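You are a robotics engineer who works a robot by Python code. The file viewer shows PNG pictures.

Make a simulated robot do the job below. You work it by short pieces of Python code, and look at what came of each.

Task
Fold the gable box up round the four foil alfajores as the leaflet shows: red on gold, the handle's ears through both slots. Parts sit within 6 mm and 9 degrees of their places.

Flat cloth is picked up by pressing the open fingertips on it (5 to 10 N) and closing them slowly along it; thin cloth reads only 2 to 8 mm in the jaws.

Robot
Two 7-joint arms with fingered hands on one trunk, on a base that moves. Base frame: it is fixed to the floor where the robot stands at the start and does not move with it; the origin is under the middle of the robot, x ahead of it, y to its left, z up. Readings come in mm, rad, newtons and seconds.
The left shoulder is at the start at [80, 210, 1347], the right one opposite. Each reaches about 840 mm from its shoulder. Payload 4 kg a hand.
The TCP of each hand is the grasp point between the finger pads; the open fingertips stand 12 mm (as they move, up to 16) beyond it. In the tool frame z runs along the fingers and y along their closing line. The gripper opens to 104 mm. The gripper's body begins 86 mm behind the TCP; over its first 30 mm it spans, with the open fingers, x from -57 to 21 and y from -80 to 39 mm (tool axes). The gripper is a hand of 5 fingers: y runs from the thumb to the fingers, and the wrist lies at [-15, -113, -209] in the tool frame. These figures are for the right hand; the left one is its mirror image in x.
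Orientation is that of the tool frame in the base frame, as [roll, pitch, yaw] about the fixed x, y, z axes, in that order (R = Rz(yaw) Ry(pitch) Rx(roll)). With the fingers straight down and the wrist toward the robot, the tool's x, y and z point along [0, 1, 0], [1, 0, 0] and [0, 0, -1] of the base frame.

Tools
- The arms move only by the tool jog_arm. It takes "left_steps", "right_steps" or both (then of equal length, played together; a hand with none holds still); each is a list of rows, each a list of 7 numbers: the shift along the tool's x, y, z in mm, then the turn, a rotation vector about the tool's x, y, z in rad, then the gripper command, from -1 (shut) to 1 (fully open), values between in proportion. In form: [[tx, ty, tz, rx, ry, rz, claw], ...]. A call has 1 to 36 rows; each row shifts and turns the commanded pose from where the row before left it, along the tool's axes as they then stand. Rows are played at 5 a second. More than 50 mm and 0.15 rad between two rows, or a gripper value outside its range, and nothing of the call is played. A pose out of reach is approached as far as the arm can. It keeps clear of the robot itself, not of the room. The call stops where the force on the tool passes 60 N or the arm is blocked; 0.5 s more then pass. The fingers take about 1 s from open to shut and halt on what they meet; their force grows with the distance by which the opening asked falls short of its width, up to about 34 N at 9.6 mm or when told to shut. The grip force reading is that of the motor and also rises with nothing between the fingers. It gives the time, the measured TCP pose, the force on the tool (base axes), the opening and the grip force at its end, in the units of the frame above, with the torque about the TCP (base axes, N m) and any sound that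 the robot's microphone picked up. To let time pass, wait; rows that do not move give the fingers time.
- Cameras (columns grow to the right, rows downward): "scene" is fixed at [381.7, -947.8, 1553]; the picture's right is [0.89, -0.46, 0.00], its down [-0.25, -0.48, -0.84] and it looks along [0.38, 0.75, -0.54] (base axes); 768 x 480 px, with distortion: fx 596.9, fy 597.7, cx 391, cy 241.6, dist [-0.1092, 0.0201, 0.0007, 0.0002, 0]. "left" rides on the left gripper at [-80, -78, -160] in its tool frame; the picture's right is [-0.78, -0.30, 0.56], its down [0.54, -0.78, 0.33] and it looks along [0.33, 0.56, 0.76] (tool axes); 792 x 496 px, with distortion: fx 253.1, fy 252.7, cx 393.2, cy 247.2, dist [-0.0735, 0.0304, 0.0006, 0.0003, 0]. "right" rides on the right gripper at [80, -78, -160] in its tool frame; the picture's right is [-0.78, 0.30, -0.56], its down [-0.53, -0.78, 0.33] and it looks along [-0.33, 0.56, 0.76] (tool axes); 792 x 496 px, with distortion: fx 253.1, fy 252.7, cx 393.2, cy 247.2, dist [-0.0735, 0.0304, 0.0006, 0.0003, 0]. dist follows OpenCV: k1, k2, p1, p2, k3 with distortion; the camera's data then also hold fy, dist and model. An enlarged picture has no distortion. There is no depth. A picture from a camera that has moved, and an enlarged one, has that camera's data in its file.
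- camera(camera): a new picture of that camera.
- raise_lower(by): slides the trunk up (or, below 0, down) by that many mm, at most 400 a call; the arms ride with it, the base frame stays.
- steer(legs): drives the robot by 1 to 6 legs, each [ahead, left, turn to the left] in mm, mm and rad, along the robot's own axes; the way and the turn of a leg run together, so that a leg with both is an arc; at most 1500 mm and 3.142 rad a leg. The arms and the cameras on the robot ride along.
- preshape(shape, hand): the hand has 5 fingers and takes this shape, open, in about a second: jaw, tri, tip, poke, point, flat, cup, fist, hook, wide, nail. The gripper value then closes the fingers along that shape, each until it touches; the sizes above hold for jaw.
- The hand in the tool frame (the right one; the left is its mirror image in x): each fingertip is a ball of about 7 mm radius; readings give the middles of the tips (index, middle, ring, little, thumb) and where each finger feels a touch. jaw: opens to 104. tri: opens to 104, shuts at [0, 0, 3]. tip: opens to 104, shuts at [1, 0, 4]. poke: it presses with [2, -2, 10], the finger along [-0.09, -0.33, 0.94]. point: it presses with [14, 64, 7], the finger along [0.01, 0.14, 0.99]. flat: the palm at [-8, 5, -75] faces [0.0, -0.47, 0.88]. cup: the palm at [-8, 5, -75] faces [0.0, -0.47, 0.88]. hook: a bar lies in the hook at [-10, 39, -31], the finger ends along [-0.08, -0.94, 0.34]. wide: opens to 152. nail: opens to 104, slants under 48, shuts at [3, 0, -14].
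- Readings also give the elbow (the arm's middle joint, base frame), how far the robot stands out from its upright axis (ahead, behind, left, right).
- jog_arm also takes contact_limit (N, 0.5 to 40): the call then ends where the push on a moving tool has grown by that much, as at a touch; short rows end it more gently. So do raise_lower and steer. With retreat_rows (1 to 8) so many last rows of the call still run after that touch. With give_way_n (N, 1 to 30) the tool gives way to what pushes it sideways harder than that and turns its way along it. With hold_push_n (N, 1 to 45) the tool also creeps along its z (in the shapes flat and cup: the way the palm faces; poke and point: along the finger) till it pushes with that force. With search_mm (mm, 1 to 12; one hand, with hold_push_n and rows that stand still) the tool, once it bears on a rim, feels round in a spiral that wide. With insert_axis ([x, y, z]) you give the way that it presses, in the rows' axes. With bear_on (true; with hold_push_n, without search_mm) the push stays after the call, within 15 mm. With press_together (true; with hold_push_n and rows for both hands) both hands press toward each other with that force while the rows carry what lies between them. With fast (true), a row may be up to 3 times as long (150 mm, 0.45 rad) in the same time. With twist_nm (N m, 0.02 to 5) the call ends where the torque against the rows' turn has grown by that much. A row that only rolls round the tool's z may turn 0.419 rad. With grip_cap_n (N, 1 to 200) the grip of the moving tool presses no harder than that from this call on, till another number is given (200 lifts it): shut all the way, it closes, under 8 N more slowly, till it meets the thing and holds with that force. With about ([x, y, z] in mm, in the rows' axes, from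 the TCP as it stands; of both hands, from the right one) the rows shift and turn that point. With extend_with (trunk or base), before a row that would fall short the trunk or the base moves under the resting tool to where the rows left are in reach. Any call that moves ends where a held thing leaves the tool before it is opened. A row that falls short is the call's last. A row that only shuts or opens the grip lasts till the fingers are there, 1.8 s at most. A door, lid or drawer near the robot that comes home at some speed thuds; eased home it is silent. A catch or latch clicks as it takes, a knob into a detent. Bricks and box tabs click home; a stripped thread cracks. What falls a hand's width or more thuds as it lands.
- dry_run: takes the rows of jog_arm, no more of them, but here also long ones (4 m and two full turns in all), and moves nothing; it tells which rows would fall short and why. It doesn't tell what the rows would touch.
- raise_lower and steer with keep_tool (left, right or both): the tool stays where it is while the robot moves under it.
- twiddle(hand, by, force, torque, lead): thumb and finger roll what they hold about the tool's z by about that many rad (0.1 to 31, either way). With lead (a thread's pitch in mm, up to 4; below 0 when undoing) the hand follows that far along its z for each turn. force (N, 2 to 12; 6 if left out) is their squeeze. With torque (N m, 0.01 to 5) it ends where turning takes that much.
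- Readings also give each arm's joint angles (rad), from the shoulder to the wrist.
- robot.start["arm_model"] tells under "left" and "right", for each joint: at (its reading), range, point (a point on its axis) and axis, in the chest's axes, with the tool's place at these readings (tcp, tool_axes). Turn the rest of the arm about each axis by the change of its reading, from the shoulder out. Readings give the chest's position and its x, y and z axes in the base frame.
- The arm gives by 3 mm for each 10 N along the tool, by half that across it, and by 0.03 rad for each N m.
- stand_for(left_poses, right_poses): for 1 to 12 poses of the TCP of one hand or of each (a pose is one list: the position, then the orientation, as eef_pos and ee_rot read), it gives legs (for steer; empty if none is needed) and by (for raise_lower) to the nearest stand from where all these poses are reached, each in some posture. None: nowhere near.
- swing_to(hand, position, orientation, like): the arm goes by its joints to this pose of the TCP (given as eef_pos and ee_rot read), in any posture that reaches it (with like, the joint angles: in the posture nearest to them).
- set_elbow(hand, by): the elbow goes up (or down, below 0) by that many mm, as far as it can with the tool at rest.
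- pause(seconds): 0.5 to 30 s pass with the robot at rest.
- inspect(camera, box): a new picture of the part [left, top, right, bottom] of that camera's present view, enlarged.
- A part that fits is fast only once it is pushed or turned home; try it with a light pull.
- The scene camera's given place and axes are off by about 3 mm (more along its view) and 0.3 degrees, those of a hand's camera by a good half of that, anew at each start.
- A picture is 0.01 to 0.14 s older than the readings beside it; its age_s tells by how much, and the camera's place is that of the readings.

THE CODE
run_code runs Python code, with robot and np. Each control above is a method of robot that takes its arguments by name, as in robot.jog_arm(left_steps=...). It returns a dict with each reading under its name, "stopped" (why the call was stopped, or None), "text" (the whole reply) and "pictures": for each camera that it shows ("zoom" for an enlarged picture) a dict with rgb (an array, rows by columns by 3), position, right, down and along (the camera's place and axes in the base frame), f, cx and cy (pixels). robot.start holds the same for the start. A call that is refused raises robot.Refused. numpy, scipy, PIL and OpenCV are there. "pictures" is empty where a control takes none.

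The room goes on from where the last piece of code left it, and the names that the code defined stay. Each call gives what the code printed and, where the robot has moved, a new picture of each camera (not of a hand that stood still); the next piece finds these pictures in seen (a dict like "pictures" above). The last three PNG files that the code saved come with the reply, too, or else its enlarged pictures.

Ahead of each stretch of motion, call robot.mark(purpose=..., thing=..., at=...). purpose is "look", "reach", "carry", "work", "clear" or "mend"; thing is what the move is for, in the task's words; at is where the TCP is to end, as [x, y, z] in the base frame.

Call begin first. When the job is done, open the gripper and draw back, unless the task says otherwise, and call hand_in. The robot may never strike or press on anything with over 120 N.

Request:
begin()

```text
The code runs in /workdir/runs/start0.
clock: 0.0
left_eef_pos: [533.6, 91.4, 1146.9]
left_ee_rot: [-3.139, 0.0, 1.571]
left_force: [0.1, -0.2, -0.4]
left_torque: [0.01, 0.02, 0.0]
left_finger_gap: 103.8
left_finger_force: 0.1
left_shape: jaw
left_fingertips: [[-6.6, 57.7, 2.3], [11.3, 59.3, 3.6], [27.9, 60.0, -0.2], [42.9, 57.0, -18.5], [-0.1, -59.5, 2.4]]
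left_joint angles: [-0.218, 0.723, -0.103, 1.754, -0.126, -1.852, 0.243]
left_elbow: [262.5, 175.3, 1110.2]
right_eef_pos: [353.3, -345.0, 1104.0]
right_ee_rot: [-3.139, 0.001, 1.571]
right_force: [0.4, 0.1, 1.1]
right_torque: [-0.01, 0.04, 0.04]
right_finger_gap: 103.6
right_finger_force: 0.1
right_shape: jaw
right_fingertips: [[5.4, 58.6, 3.4], [-11.3, 58.8, 4.8], [-27.7, 59.4, 0.0], [-43.3, 57.0, -19.3], [0.0, -59.5, 1.5]]
right_joint angles: [0.688, 0.288, 0.079, 2.262, 0.457, -2.011, -0.457]
right_elbow: [131.2, -252.3, 1053.9]
trunk travel left (down, up): [-722.0, 118.0]
robot x, y, heading: [4.2, 1.9, 0.001]
stands out: [610.0, 270.0, 286.0, 407.0]
chest position: [2.7, -0.3, 1346.1]
chest axes: [[1.0, 0.0, -0.0022], [0.0, 1.0, 0.0006], [0.0022, -0.0006, 1.0]]
at 0 s; pictures: scene, right, left
```

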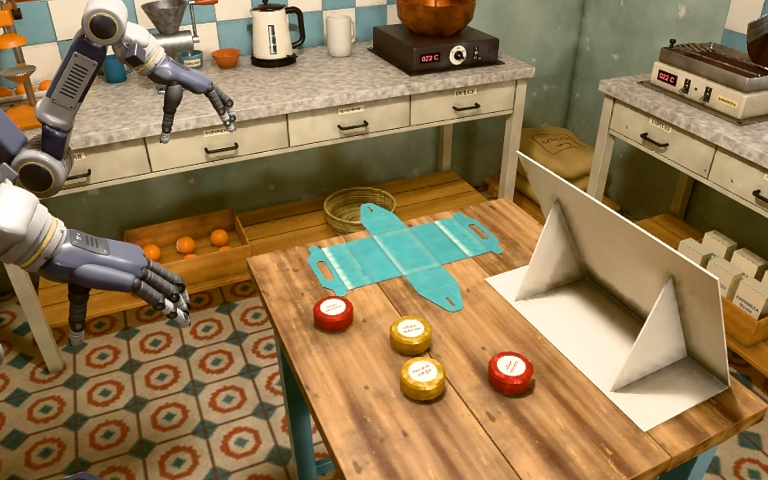

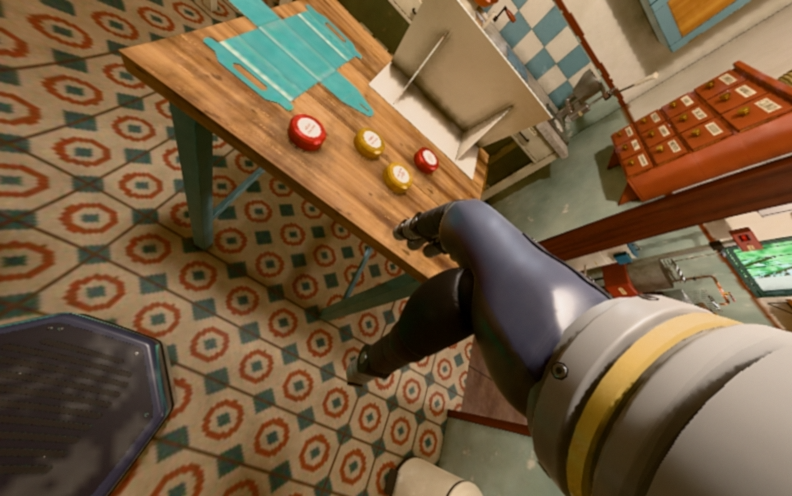

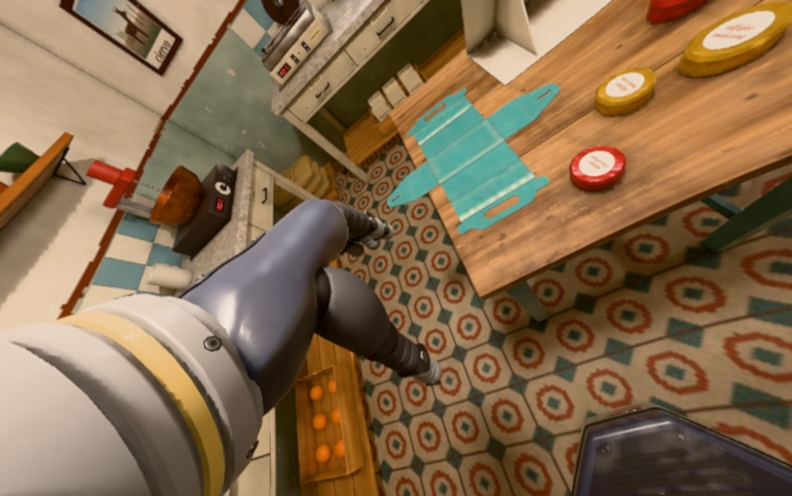

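```python
from PIL import Image
import os
print(os.getcwd())
print(robot.start.keys())
for k,v in robot.start['pictures'].items():
    print(k,{a:b for a,b in v.items() if a!='rgb'})
r=robot.inspect(camera='scene',box=[290,190,520,334])
Image.fromarray(r['pictures']['zoom']['rgb']).save('z1.png')
print({a:b for a,b in r['pictures']['zoom'].items() if a!='rgb'}, r['pictures']['zoom']['rgb'].shape)
r=robot.inspect(camera='scene',box=[420,140,768,440])
Image.fromarray(r['pictures']['zoom']['rgb']).save('z2.png')
r=robot.inspect(camera='left',box=[370,40,620,240])
Image.fromarray(r['pictures']['zoom']['rgb']).save('z3.png')
print(robot.start['arm_model'])
```

```text
/workdir/runs/start0
dict_keys(['stopped', 'text', 'clock', 'left_eef_pos', 'left_ee_rot', 'left_force', 'left_torque', 'left_finger_gap', 'left_finger_force', 'left_shape', 'left_fingertips', 'left_joint angles', 'left_elbow', 'right_eef_pos', 'right_ee_rot', 'right_force', 'right_torque', 'right_finger_gap', 'right_finger_force', 'right_shape', 'right_fingertips', 'right_joint angles', 'right_elbow', 'trunk travel left (down, up)', 'robot x, y, heading', 'stands out', 'chest position', 'chest axes', 'pictures', 'arm_model'])
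scene {'position': array([ 381.7, -947.8, 1553. ]), 'right': array([ 0.8903, -0.4554,  0.    ]), 'down': array([-0.247 , -0.4829, -0.8401]), 'along': array([ 0.3826,  0.7479, -0.5424]), 'f': 596.9, 'cx': 391.0, 'cy': 241.6, 'fy': 597.7, 'dist': array([-0.1092,  0.0201,  0.0007,  0.0002,  0.    ]), 'model': 'radial', 'age_s': 0.021}
right {'position': array([ 275.4, -265.4, 1264.1]), 'right': array([ 0.296 , -0.7765,  0.5562]), 'down': array([-0.7777, -0.534 , -0.3318]), 'along': array([ 0.5547, -0.3343, -0.7619]), 'f': 253.1, 'cx': 393.2, 'cy': 247.2, 'fy': 252.7, 'dist': array([-0.0735,  0.0304,  0.0006,  0.0003,  0.    ]), 'model': 'radial', 'age_s': 0.04}
left {'position': array([ 456.3,   10.3, 1306.8]), 'right': array([-0.2963, -0.7765, -0.5561]), 'down': array([-0.7779,  0.5341, -0.3312]), 'along': array([ 0.5542,  0.3345, -0.7622]), 'f': 253.1, 'cx': 393.2, 'cy': 247.2, 'fy': 252.7, 'dist': array([-0.0735,  0.0304,  0.0006,  0.0003,  0.    ]), 'model': 'radial', 'age_s': 0.019}
{'position': array([ 381.7, -947.8, 1553. ]), 'right': array([ 0.8903, -0.4554,  0.    ]), 'down': array([-0.247 , -0.4829, -0.8401]), 'along': array([ 0.3826,  0.7479, -0.5424]), 'f': 1978.1, 'cx': 336.9, 'cy': 171.8, 'age_s': 0.021} (480, 768, 3)
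{'left': {'at': [-0.21799, 0.72274, -0.10263, 1.75388, -0.12619, -1.85249, 0.2426], 'range': [[-1.8675, 1.8675], [-1.15192, 2.16421], [-2.56563, 2.56563], [0.03491, 2.56563], [-2.86234, 2.86234], [-2.00713, 2.00713], [-3.00197, 3.00197]], 'point': [[76.9, 210.9, 70.1], [77.0, 210.9, 0.1], [135.3, 197.9, -67.2], [257.2, 173.0, -237.6], [297.1, 154.7, -149.9], [414.4, 107.7, 10.2], [456.7, 107.7, -45.6]], 'axis': [[-0.0022, 0.0006, 1.0], [-0.2162, -0.9763, 0.0002], [-0.6475, 0.1435, 0.7485], [-0.2899, -0.9546, -0.0678], [-0.5751, 0.2304, -0.785], [-0.1914, -0.9708, -0.1447], [-0.6042, 0.0003, 0.7968]], 'slides': [False, False, False, False, False, False, False], 'tcp': [528.5, 92.6, -198.7], 'tool_axes': [[0.0, 1.0, -0.0004], [1.0, 0.0, 0.003], [0.003, -0.0004, -1.0]]}, 'right': {'at': [0.68783, 0.28746, 0.07906, 2.26247, 0.45658, -2.01149, -0.45728], 'range': [[-1.8675, 1.8675], [-1.15192, 2.16421], [-2.56563, 2.56563], [0.03491, 2.56563], [-2.86234, 2.86234], [-2.00713, 2.00713], [-3.00197, 3.00197]], 'point': [[76.9, -209.1, 70.4], [77.0, -209.1, 0.4], [96.9, -225.4, -85.9], [129.6, -250.0, -292.8], [154.8, -277.0, -201.9], [234.0, -358.4, -32.5], [276.3, -358.4, -88.3]], 'axis': [[0.0022, -0.0006, -1.0], [-0.6349, -0.7726, -0.0009], [0.2211, -0.1806, -0.9584], [-0.6914, -0.7221, -0.0235], [0.3886, -0.3991, 0.8305], [-0.352, -0.8973, -0.2665], [0.6044, -0.0005, -0.7967]], 'slides': [False, False, False, False, False, False, False], 'tcp': [348.2, -343.5, -241.4], 'tool_axes': [[0.0003, 1.0, -0.0005], [1.0, -0.0003, 0.0032], [0.0032, -0.0005, -1.0]]}}
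at 0 s; pictures: z1.png, z2.png, z3.png
```

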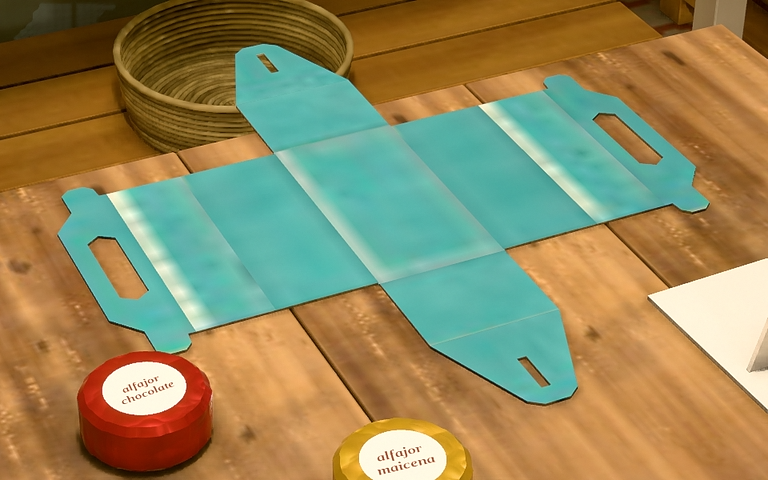

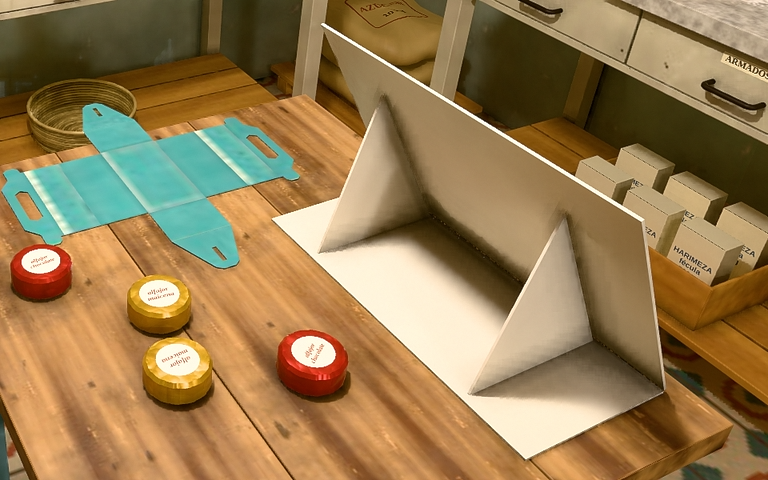

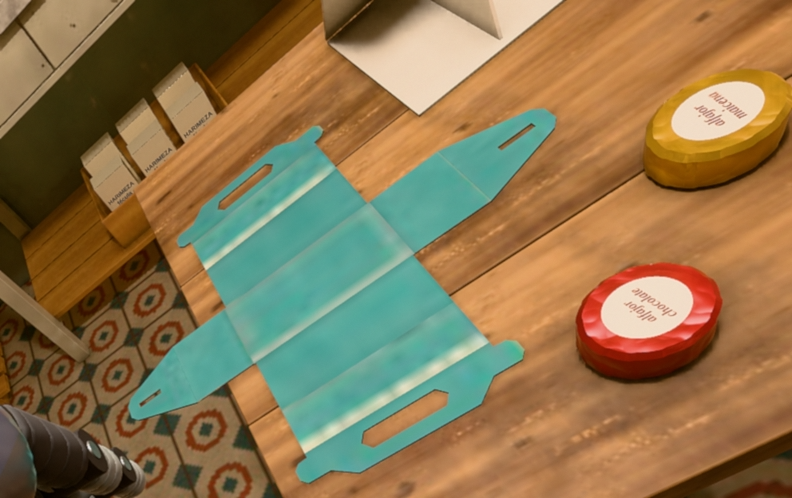

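```python
import cv2
from scipy.spatial.transform import Rotation as Rot
def ray(cam,u,v):
    if 'dist' in cam and cam.get('dist') is not None:
        K=np.array([[cam['f'],0,cam['cx']],[0,cam.get('fy',cam['f']),cam['cy']],[0,0,1]])
        p=cv2.undistortPointsIter(np.array([[[u,v]]],float),K,np.array(cam['dist']),None,None,(cv2.TERM_CRITERIA_COUNT|cv2.TERM_CRITERIA_EPS,100,1e-9))[0,0]
    else:
        p=np.array([(u-cam['cx'])/cam['f'],(v-cam['cy'])/cam['f']])
    d=np.array(cam['right'])*p[0]+np.array(cam['down'])*p[1]+np.array(cam['along'])
    return np.array(cam['position'],float),d/np.linalg.norm(d)
def onz(cam,u,v,z):
    o,d=ray(cam,u,v); return o+d*(z-o[2])/d[2]
def tri(*obs):
    A=np.zeros((3,3));b=np.zeros(3);rs=[]
    for c,u,v in obs:
        o,d=ray(c,u,v);M=np.eye(3)-np.outer(d,d);A+=M;b+=M@o;rs.append((o,M))
    p=np.linalg.solve(A,b)
    return p,[round(float(np.linalg.norm(M@(p-o))),1) for o,M in rs]
def proj(cam,P):
    P=np.atleast_2d(np.array(P,float))-np.array(cam['position'])
    x=P@np.array(cam['right']);y=P@np.array(cam['down']);z=P@np.array(cam['along'])
    x=x/z;y=y/z
    if cam.get('dist') is not None:
        k1,k2,p1,p2,k3=cam['dist'];r2=x*x+y*y;s=1+k1*r2+k2*r2*r2+k3*r2**3
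        x,y=x*s+2*p1*x*y+p2*(r2+2*x*x), y*s+p1*(r2+2*y*y)+2*p2*x*y
    return np.stack([cam['f']*x+cam['cx'],cam.get('fy',cam['f'])*y+cam['cy']],1)
def zoom(cam,box,name=None):
    r=robot.inspect(camera=cam,box=[int(b) for b in box]);z=r['pictures']['zoom']
    if name: Image.fromarray(z['rgb']).save(name)
    return z
np.set_printoptions(precision=1,suppress=True)
zs=zoom('scene',[290,190,520,334]); zl=zoom('left',[370,40,620,240]); 
zr=zoom('right',[180,0,400,138],'z1.png')
print(zs['rgb'].shape,zl['rgb'].shape,zr['rgb'].shape)
pairs={'base near-right':((379,284),(416,254)),'base far-right':((504,249),(370,203)),'base near-left':((274,153),(254,364)),'base far-left':((392,125),(224,307)),
'slotR':((534,371),(517,138)),'slotL':((267,63),(150,398)),'stand corner':((648,297),(419,115)),'redtop':((144,388),(648,307))}
for k,(a,b) in pairs.items():
    print(k,*tri((zs,*a),(zl,*b)))
```

```text
(480, 768, 3) (498, 792, 3) (498, 792, 3)
base near-right [ 837.  -116.4  865. ] [2.9, 2.9]
base far-right [ 920.4 -119.8  865.1] [2.2, 2.2]
base near-left [844.1  41.8 866. ] [3.3, 3.3]
base far-left [928.8  37.  866.7] [3.5, 3.5]
slotR [ 875.3 -227.1  863.8] [2.4, 2.4]
slotL [888.7 146.8 868.7] [3.3, 3.3]
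stand corner [ 971.5 -198.6  864.4] [2.8, 2.8]
redtop [ 665.6 -175.9  892.8] [3.8, 3.8]
at 0 s; pictures: z1.png
```

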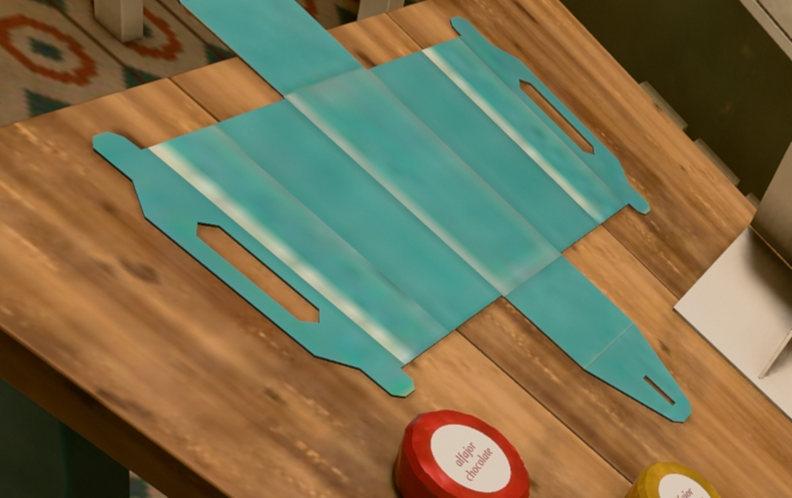

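```python
def ortho(cams,x0,x1,y0,y1,z,s=2.0,grid=50):
    # picture: up=+x, left=+y
    xs=np.arange(x1,x0,-1/s);ys=np.arange(y1,y0,-1/s)
    X,Y=np.meshgrid(xs,ys,indexing='ij')
    P=np.stack([X.ravel(),Y.ravel(),np.full(X.size,z)],1)
    out=np.zeros(X.shape+(3,),np.uint8)
    if isinstance(cams,dict): cams=[cams]
    for c in cams:
        uv=proj(c,P).astype(np.float32)
        mx=uv[:,0].reshape(X.shape);my=uv[:,1].reshape(X.shape)
        im=cv2.remap(np.ascontiguousarray(c['rgb']),mx,my,cv2.INTER_CUBIC)
        h,w=c['rgb'].shape[:2]
        m=(mx>=0)&(mx<w-1)&(my>=0)&(my<h-1)
        out[m]=im[m]
    if grid:
        for x in np.arange(np.ceil(x0/grid)*grid,x1,grid):
            r=int((x1-x)*s);cv2.line(out,(0,r),(12,r),(255,255,255),1);cv2.putText(out,str(int(x)),(14,r+4),0,0.4,(255,255,255),1)
            for y in np.arange(np.ceil(y0/grid)*grid,y1,grid):
                cv2.drawMarker(out,(int((y1-y)*s),r),(255,255,255),cv2.MARKER_CROSS,5,1)
        for y in np.arange(np.ceil(y0/grid)*grid,y1,grid):
            c=int((y1-y)*s);cv2.line(out,(c,0),(c,12),(255,255,255),1);cv2.putText(out,str(int(y)),(c-12,24),0,0.4,(255,255,255),1)
    return out
S0=robot.start['pictures']
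Image.fromarray(ortho([S0['scene'],zs],520,1350,-800,200,864,s=1.0)).save('z1.png')
Image.fromarray(ortho([zs],640,1130,-280,200,865,s=2.0)).save('z2.png')
Image.fromarray(ortho([zl],640,1130,-280,200,865,s=2.0)).save('z3.png')
```

```text
at 0 s; pictures: z1.png, z2.png, z3.png
```

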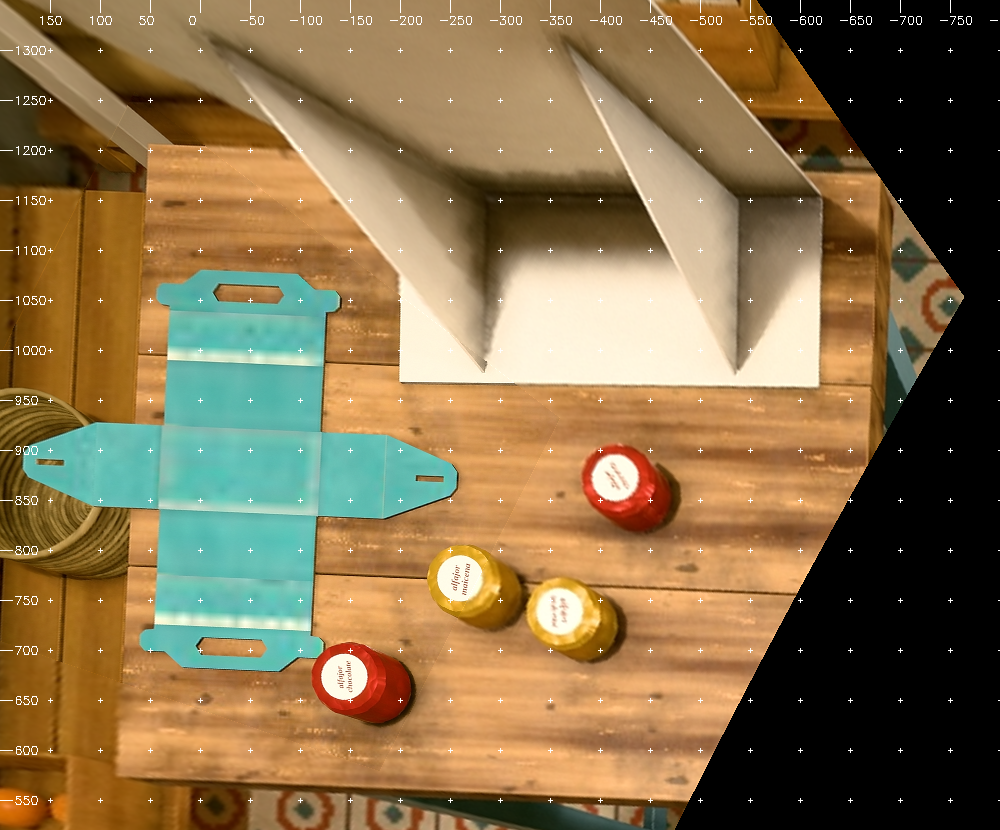

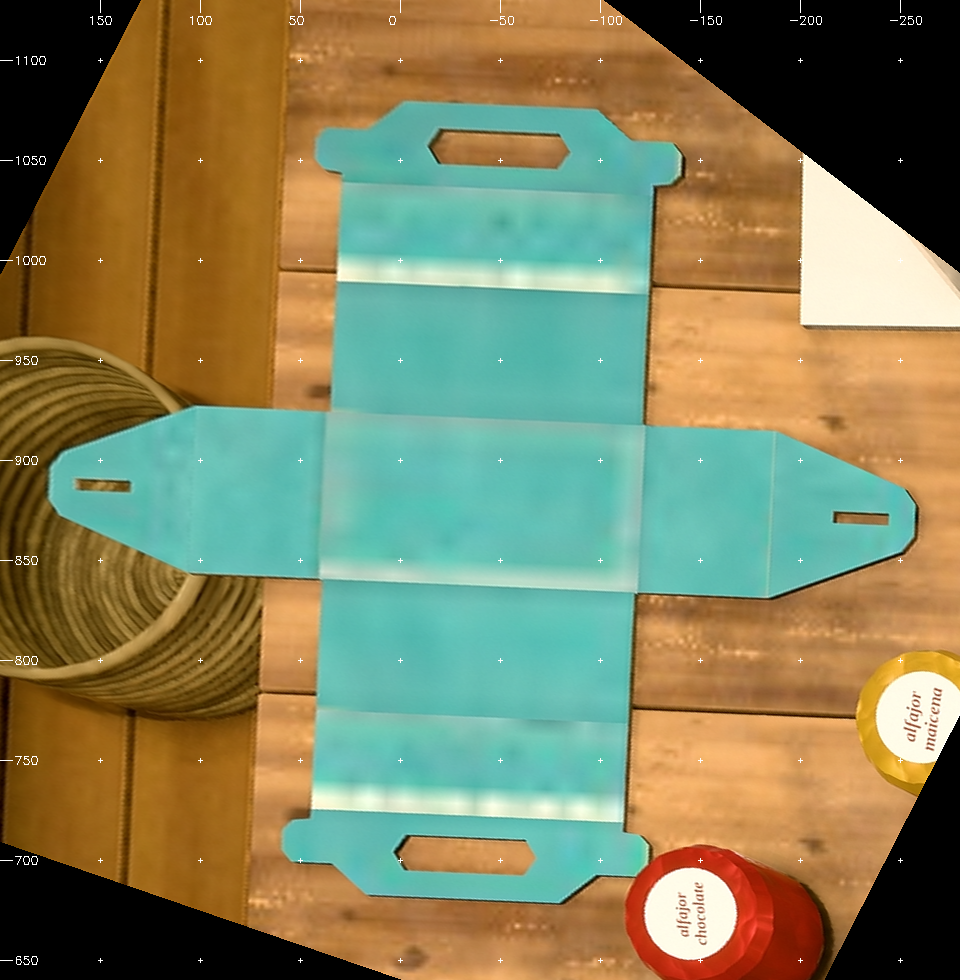

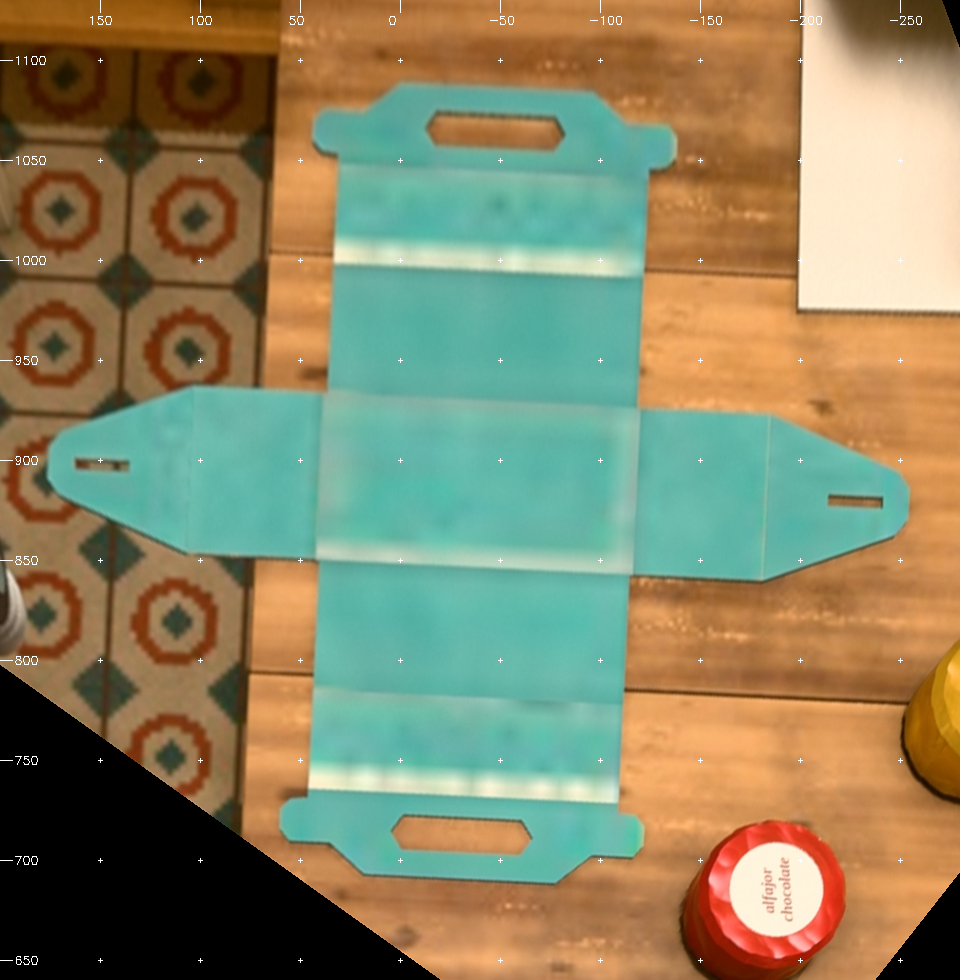

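```python
a=zoom('scene',[295,235,375,305],'z1.png')
b=zoom('scene',[400,250,490,320],'z2.png')
c=zoom('scene',[430,200,520,265],'z3.png')
```

```text
at 0 s; pictures: z1.png, z2.png, z3.png
```

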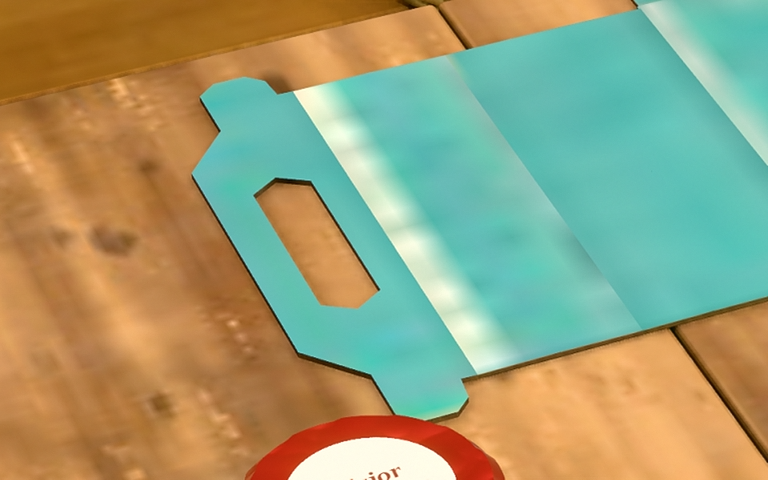

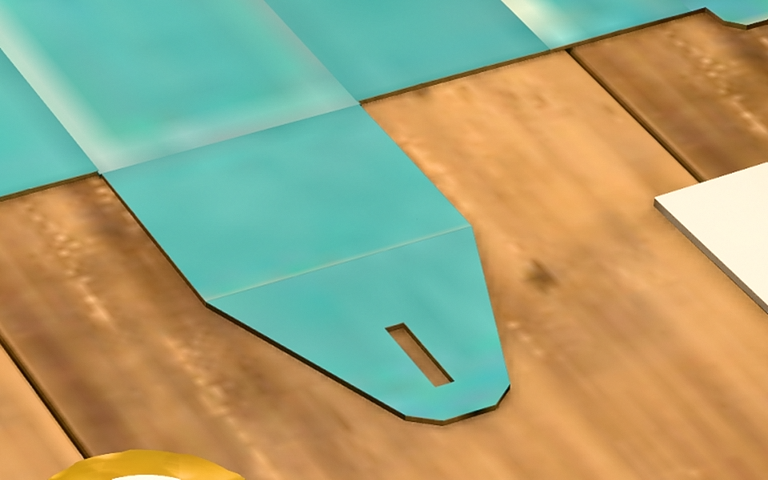

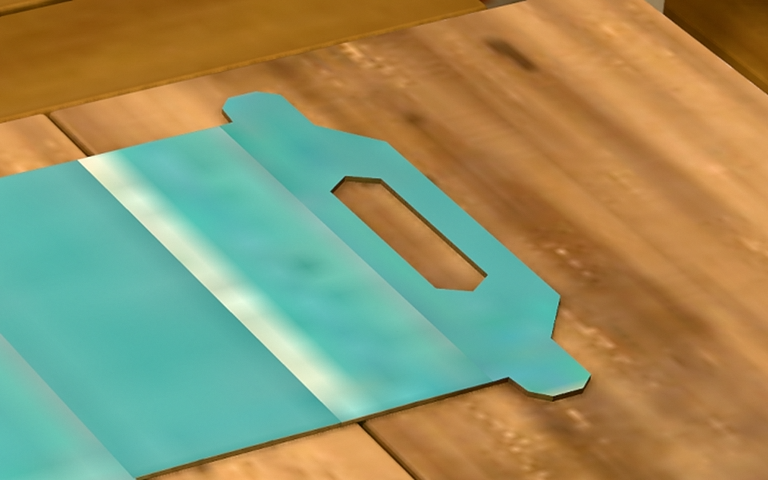

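```python
a=zoom('right',[195,25,315,120],'z1.png')
b=zoom('right',[350,0,570,190],'z2.png')
c=zoom('left',[440,150,570,240],'z3.png')
```

```text
at 0 s; pictures: z1.png, z2.png, z3.png
```

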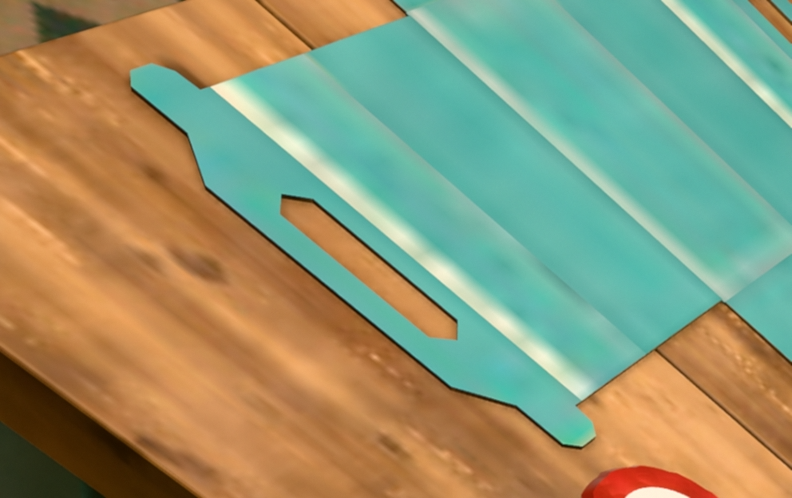

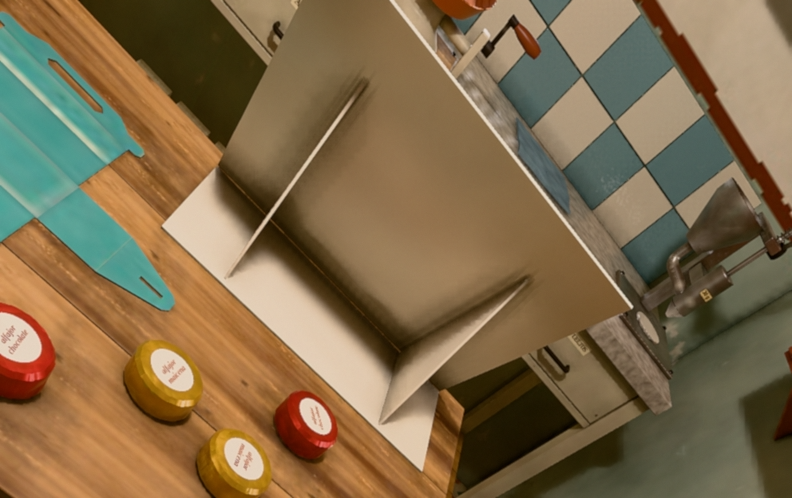

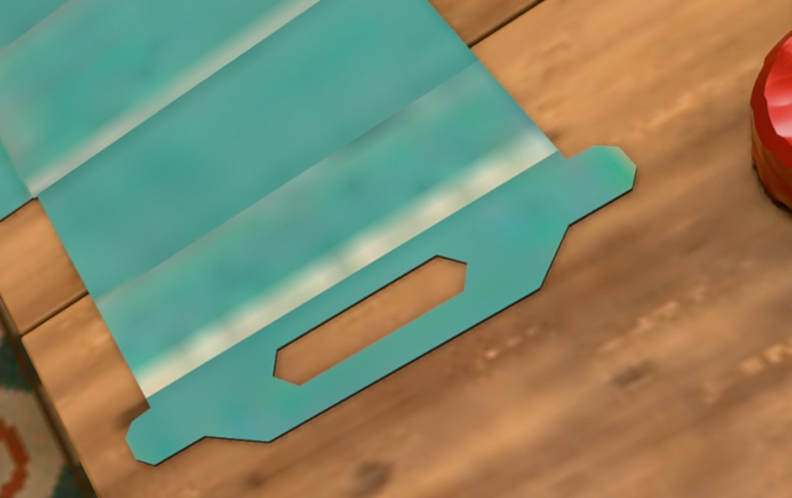

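```python
sc=S0['scene'];L0=S0['left'];R0=S0['right']
print('stand top corners')
print(tri((sc,518,152),(R0,428,-20)))
print(tri((sc,718,277),(R0,556,112)))
print('table corners',onz(sc,247,258,863),onz(sc,507,198,863),onz(sc,768,402,863))
for z in (850,900,950): print('left counter front edge',z,onz(sc,70,140,z),onz(sc,534,68,z),'far counter',onz(sc,600,80,z),onz(sc,768,145,z))
print('left counter leg',onz(sc,55,368,0),onz(sc,505,200,0))
print('kettle',tri((sc,275,35),(L0,135,205)))
print('cooker knob',tri((sc,458,55),(L0,225,188)))
print('counter corner',tri((sc,534,68),(L0,247,151)))
print('far counter corner',tri((sc,600,80),(L0,270,100)))
Image.fromarray(ortho([L0,R0,sc],-600,2400,-1500,1600,0,s=0.3,grid=200)).save('z1.png')
Image.fromarray(ortho([R0,L0],-600,2400,-1500,1600,0,s=0.3,grid=200)).save('z2.png')
Image.fromarray(ortho([L0,R0,sc],-600,2400,-1500,1600,900,s=0.3,grid=200)).save('z3.png')
```

```text
stand top corners
(array([1024.6, -187.9, 1109. ]), [6.6, 6.6])
(array([1010.8, -614. , 1131.3]), [6.2, 6.2])
table corners [576.4  83.3 863. ] [1206.2   48.7  863. ] [1182.9 -674.7  863. ]
left counter front edge 850 [256.4 991.2 850. ] [1987.1  914.   850. ] far counter [2126.3  681.   850. ] [2165.7  -18.6  850. ]
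left counter front edge 900 [265.3 853.2 900. ] [1872.9  781.6  900. ] far counter [2002.2  565.1  900. ] [2038.8  -84.7  900. ]
left counter front edge 950 [274.2 715.3 950. ] [1758.7  649.2  950. ] far counter [1878.1  449.3  950. ] [1911.9 -150.8  950. ]
left counter leg [-31.9 992.9   0. ] [2214.2 1281.7    0. ]
kettle (array([ 742.3,  306.4, 1261.6]), [15.4, 15.4])
cooker knob (array([1614.3,  914.2,  942.4]), [3.5, 3.5])
counter corner (array([1925.3,  842.5,  878.9]), [1.8, 1.8])
far counter corner (array([1954.8,  522.8,  933.3]), [14.1, 14.1])
at 0 s; pictures: z1.png, z2.png, z3.png
```

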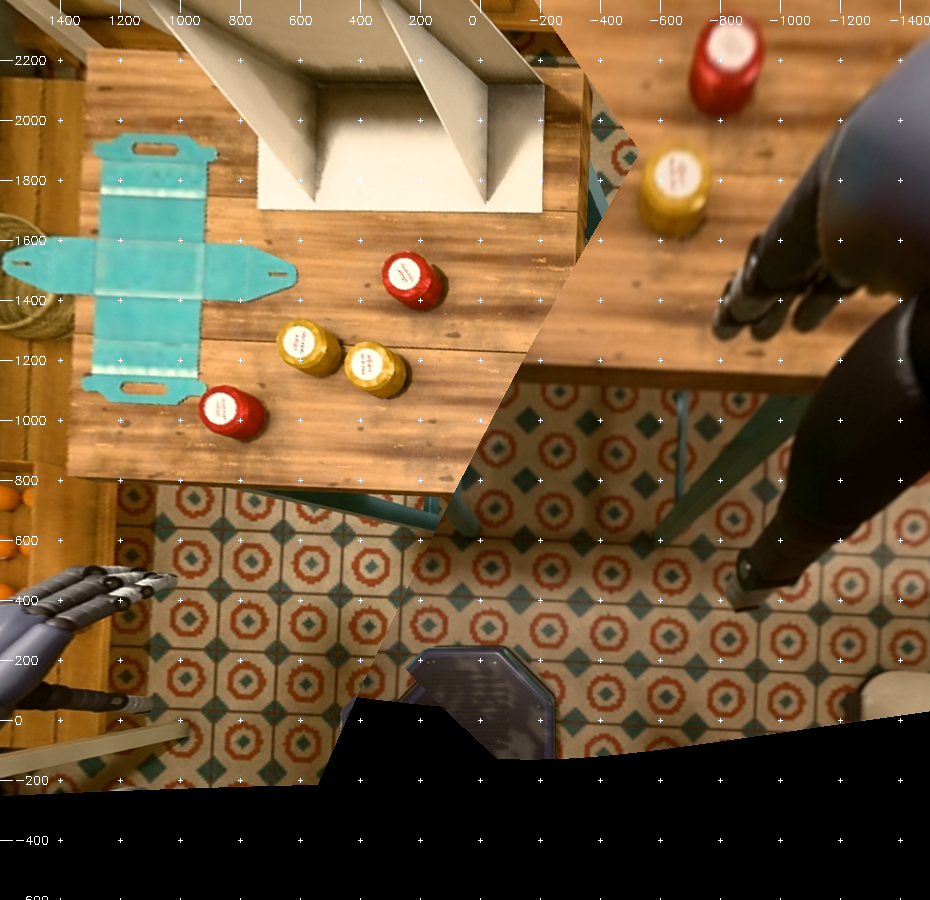

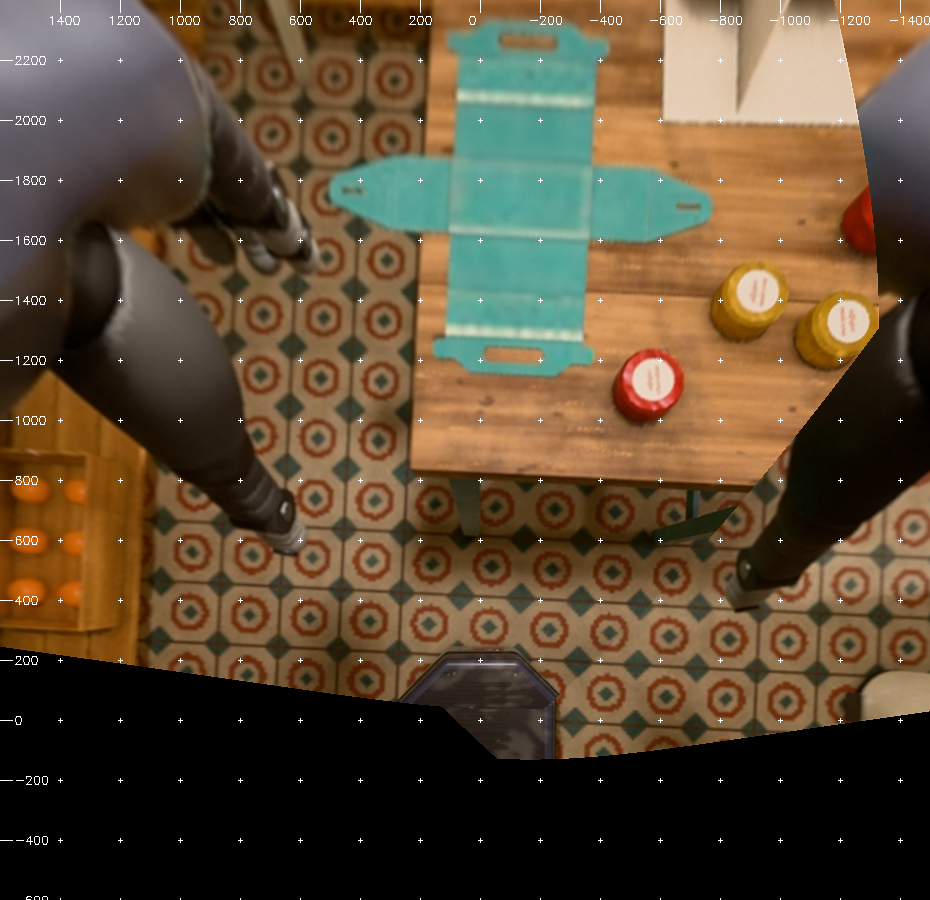

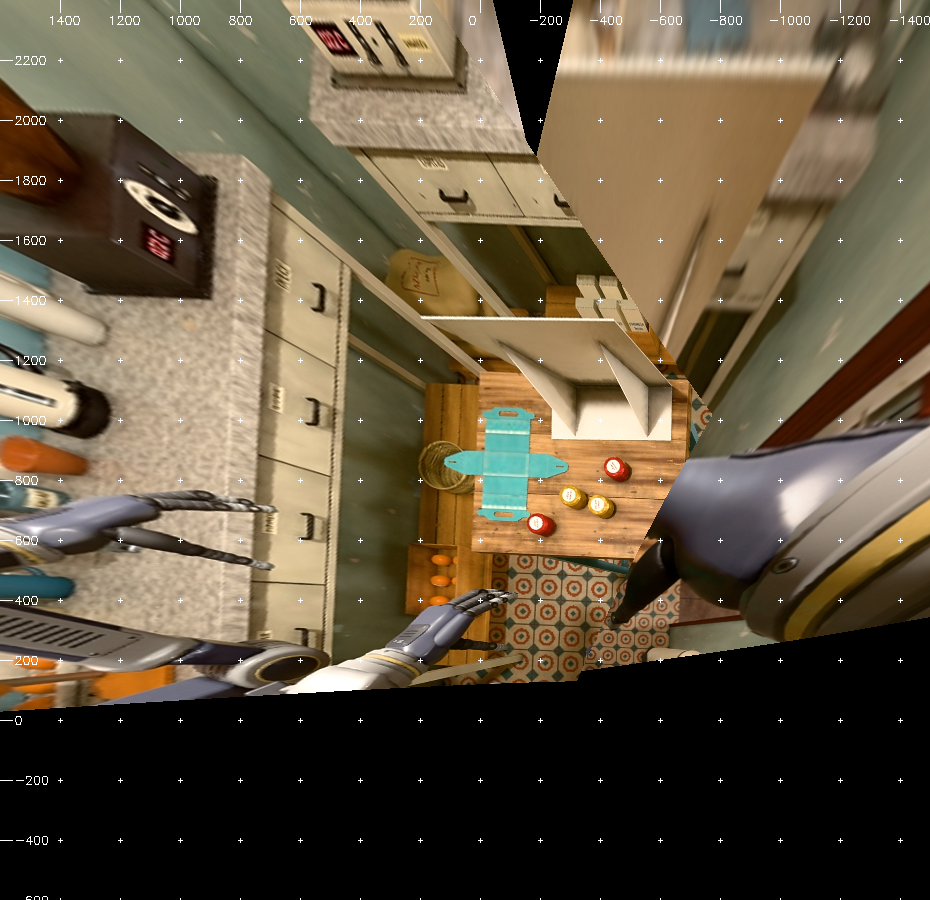

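```python
from scipy.optimize import least_squares
AM=robot.start['arm_model']
def fk(side,q,full=False):
    m=AM[side];R=np.eye(3);t=np.zeros(3);pts=[]
    for i in range(7):
        a=np.array(m['axis'][i]);a=a/np.linalg.norm(a);p=np.array(m['point'][i])
        pts.append(R@p+t)
        Ri=Rot.from_rotvec(a*(q[i]-m['at'][i])).as_matrix()
        t=R@(p-Ri@p)+t;R=R@Ri
    P=R@np.array(m['tcp'])+t;Rt=R@np.array(m['tool_axes']).T
    return (P,Rt,pts) if full else (P,Rt)
def Rz(a): return Rot.from_euler('z',a).as_matrix()
def ik(side,P,R,stand,q0=None,w=0.5):
    # stand=(x,y,heading,chest z)
    Rb=Rz(stand[2]);Pc=Rb.T@(np.array(P,float)-np.array([stand[0],stand[1],stand[3]]));Rc=Rb.T@R
    m=AM[side];rg=np.array(m['range']);q0=np.array(m['at'] if q0 is None else q0)
    q0=np.clip(q0,rg[:,0]+0.031,rg[:,1]-0.031)
    def f(q):
        p,r=fk(side,q);return np.r_[p-Pc,200*Rot.from_matrix(r@Rc.T).as_rotvec(),w*(q-q0)]
    s=least_squares(f,q0,bounds=(rg[:,0]+0.03,rg[:,1]-0.03),max_nfev=60)
    e=f(s.x);p,r,pts=fk(side,s.x,True)
    el=Rb@pts[3]+np.array([stand[0],stand[1],stand[3]])
    return s.x,float(np.linalg.norm(e[:6])),el
def down(yaw):
    # fingers down, tool y (thumb->fingers) along heading yaw
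    y=np.array([np.cos(yaw),np.sin(yaw),0]);z=np.array([0,0,-1.]);return np.stack([np.cross(y,z),y,z],1)
def rpy(R): return Rot.from_matrix(R).as_euler('xyz').tolist()
def Rof(e): return Rot.from_euler('xyz',e).as_matrix()
# alfajor labels
def labels(z):
    im=z['rgb'].astype(int);m=((im.min(2)>150)&(im.max(2)-im.min(2)<70)).astype(np.uint8)
    m=cv2.morphologyEx(m,cv2.MORPH_CLOSE,np.ones((9,9),np.uint8))
    cs,_=cv2.findContours(m,cv2.RETR_EXTERNAL,cv2.CHAIN_APPROX_NONE);out=[]
    for c in cs:
        if cv2.contourArea(c)>300:
            h=cv2.convexHull(c)
            if len(h)>=5:
                e=cv2.fitEllipse(h);out.append((np.round(e[0],1),np.round(e[1],1)))
    return out
za=zoom('scene',[300,280,550,420],'z1.png');zb=zoom('right',[280,100,460,210],'z2.png');zc=zoom('left',[560,0,792,200],'z3.png')
for z in (za,zb,zc): print(labels(z))
```

```text
[(array([374.9, 301.4]), array([62.6, 87. ])), (array([645.3, 285.6]), array([60. , 88.2])), (array([338.2, 169.5]), array([52.4, 79.4])), (array([102.2, 105. ]), array([47.8, 76.4])), (array([677.1,  94.7]), array([218. , 293.7])), (array([134.1,  29.9]), array([57.5, 79.6]))]
[(array([533.3, 340.1]), array([51.7, 82.6])), (array([656.8, 266.7]), array([39. , 71.7])), (array([409.2, 186.6]), array([52.2, 88. ])), (array([132.7, 130.3]), array([ 68.9, 112.1])), (array([592.7,  73.3]), array([ 93.9, 692.3]))]
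[(array([ 32.9, 452. ]), array([ 16.3, 125.9])), (array([226. , 403.2]), array([58.2, 91.9])), (array([296.6, 208.1]), array([49.2, 95.5])), (array([528.8, 102.7]), array([ 55.7, 128.3])), (array([-51.8, 254.6]), array([13.9, 50. ]))]
at 0 s; pictures: z1.png, z2.png, z3.png
```

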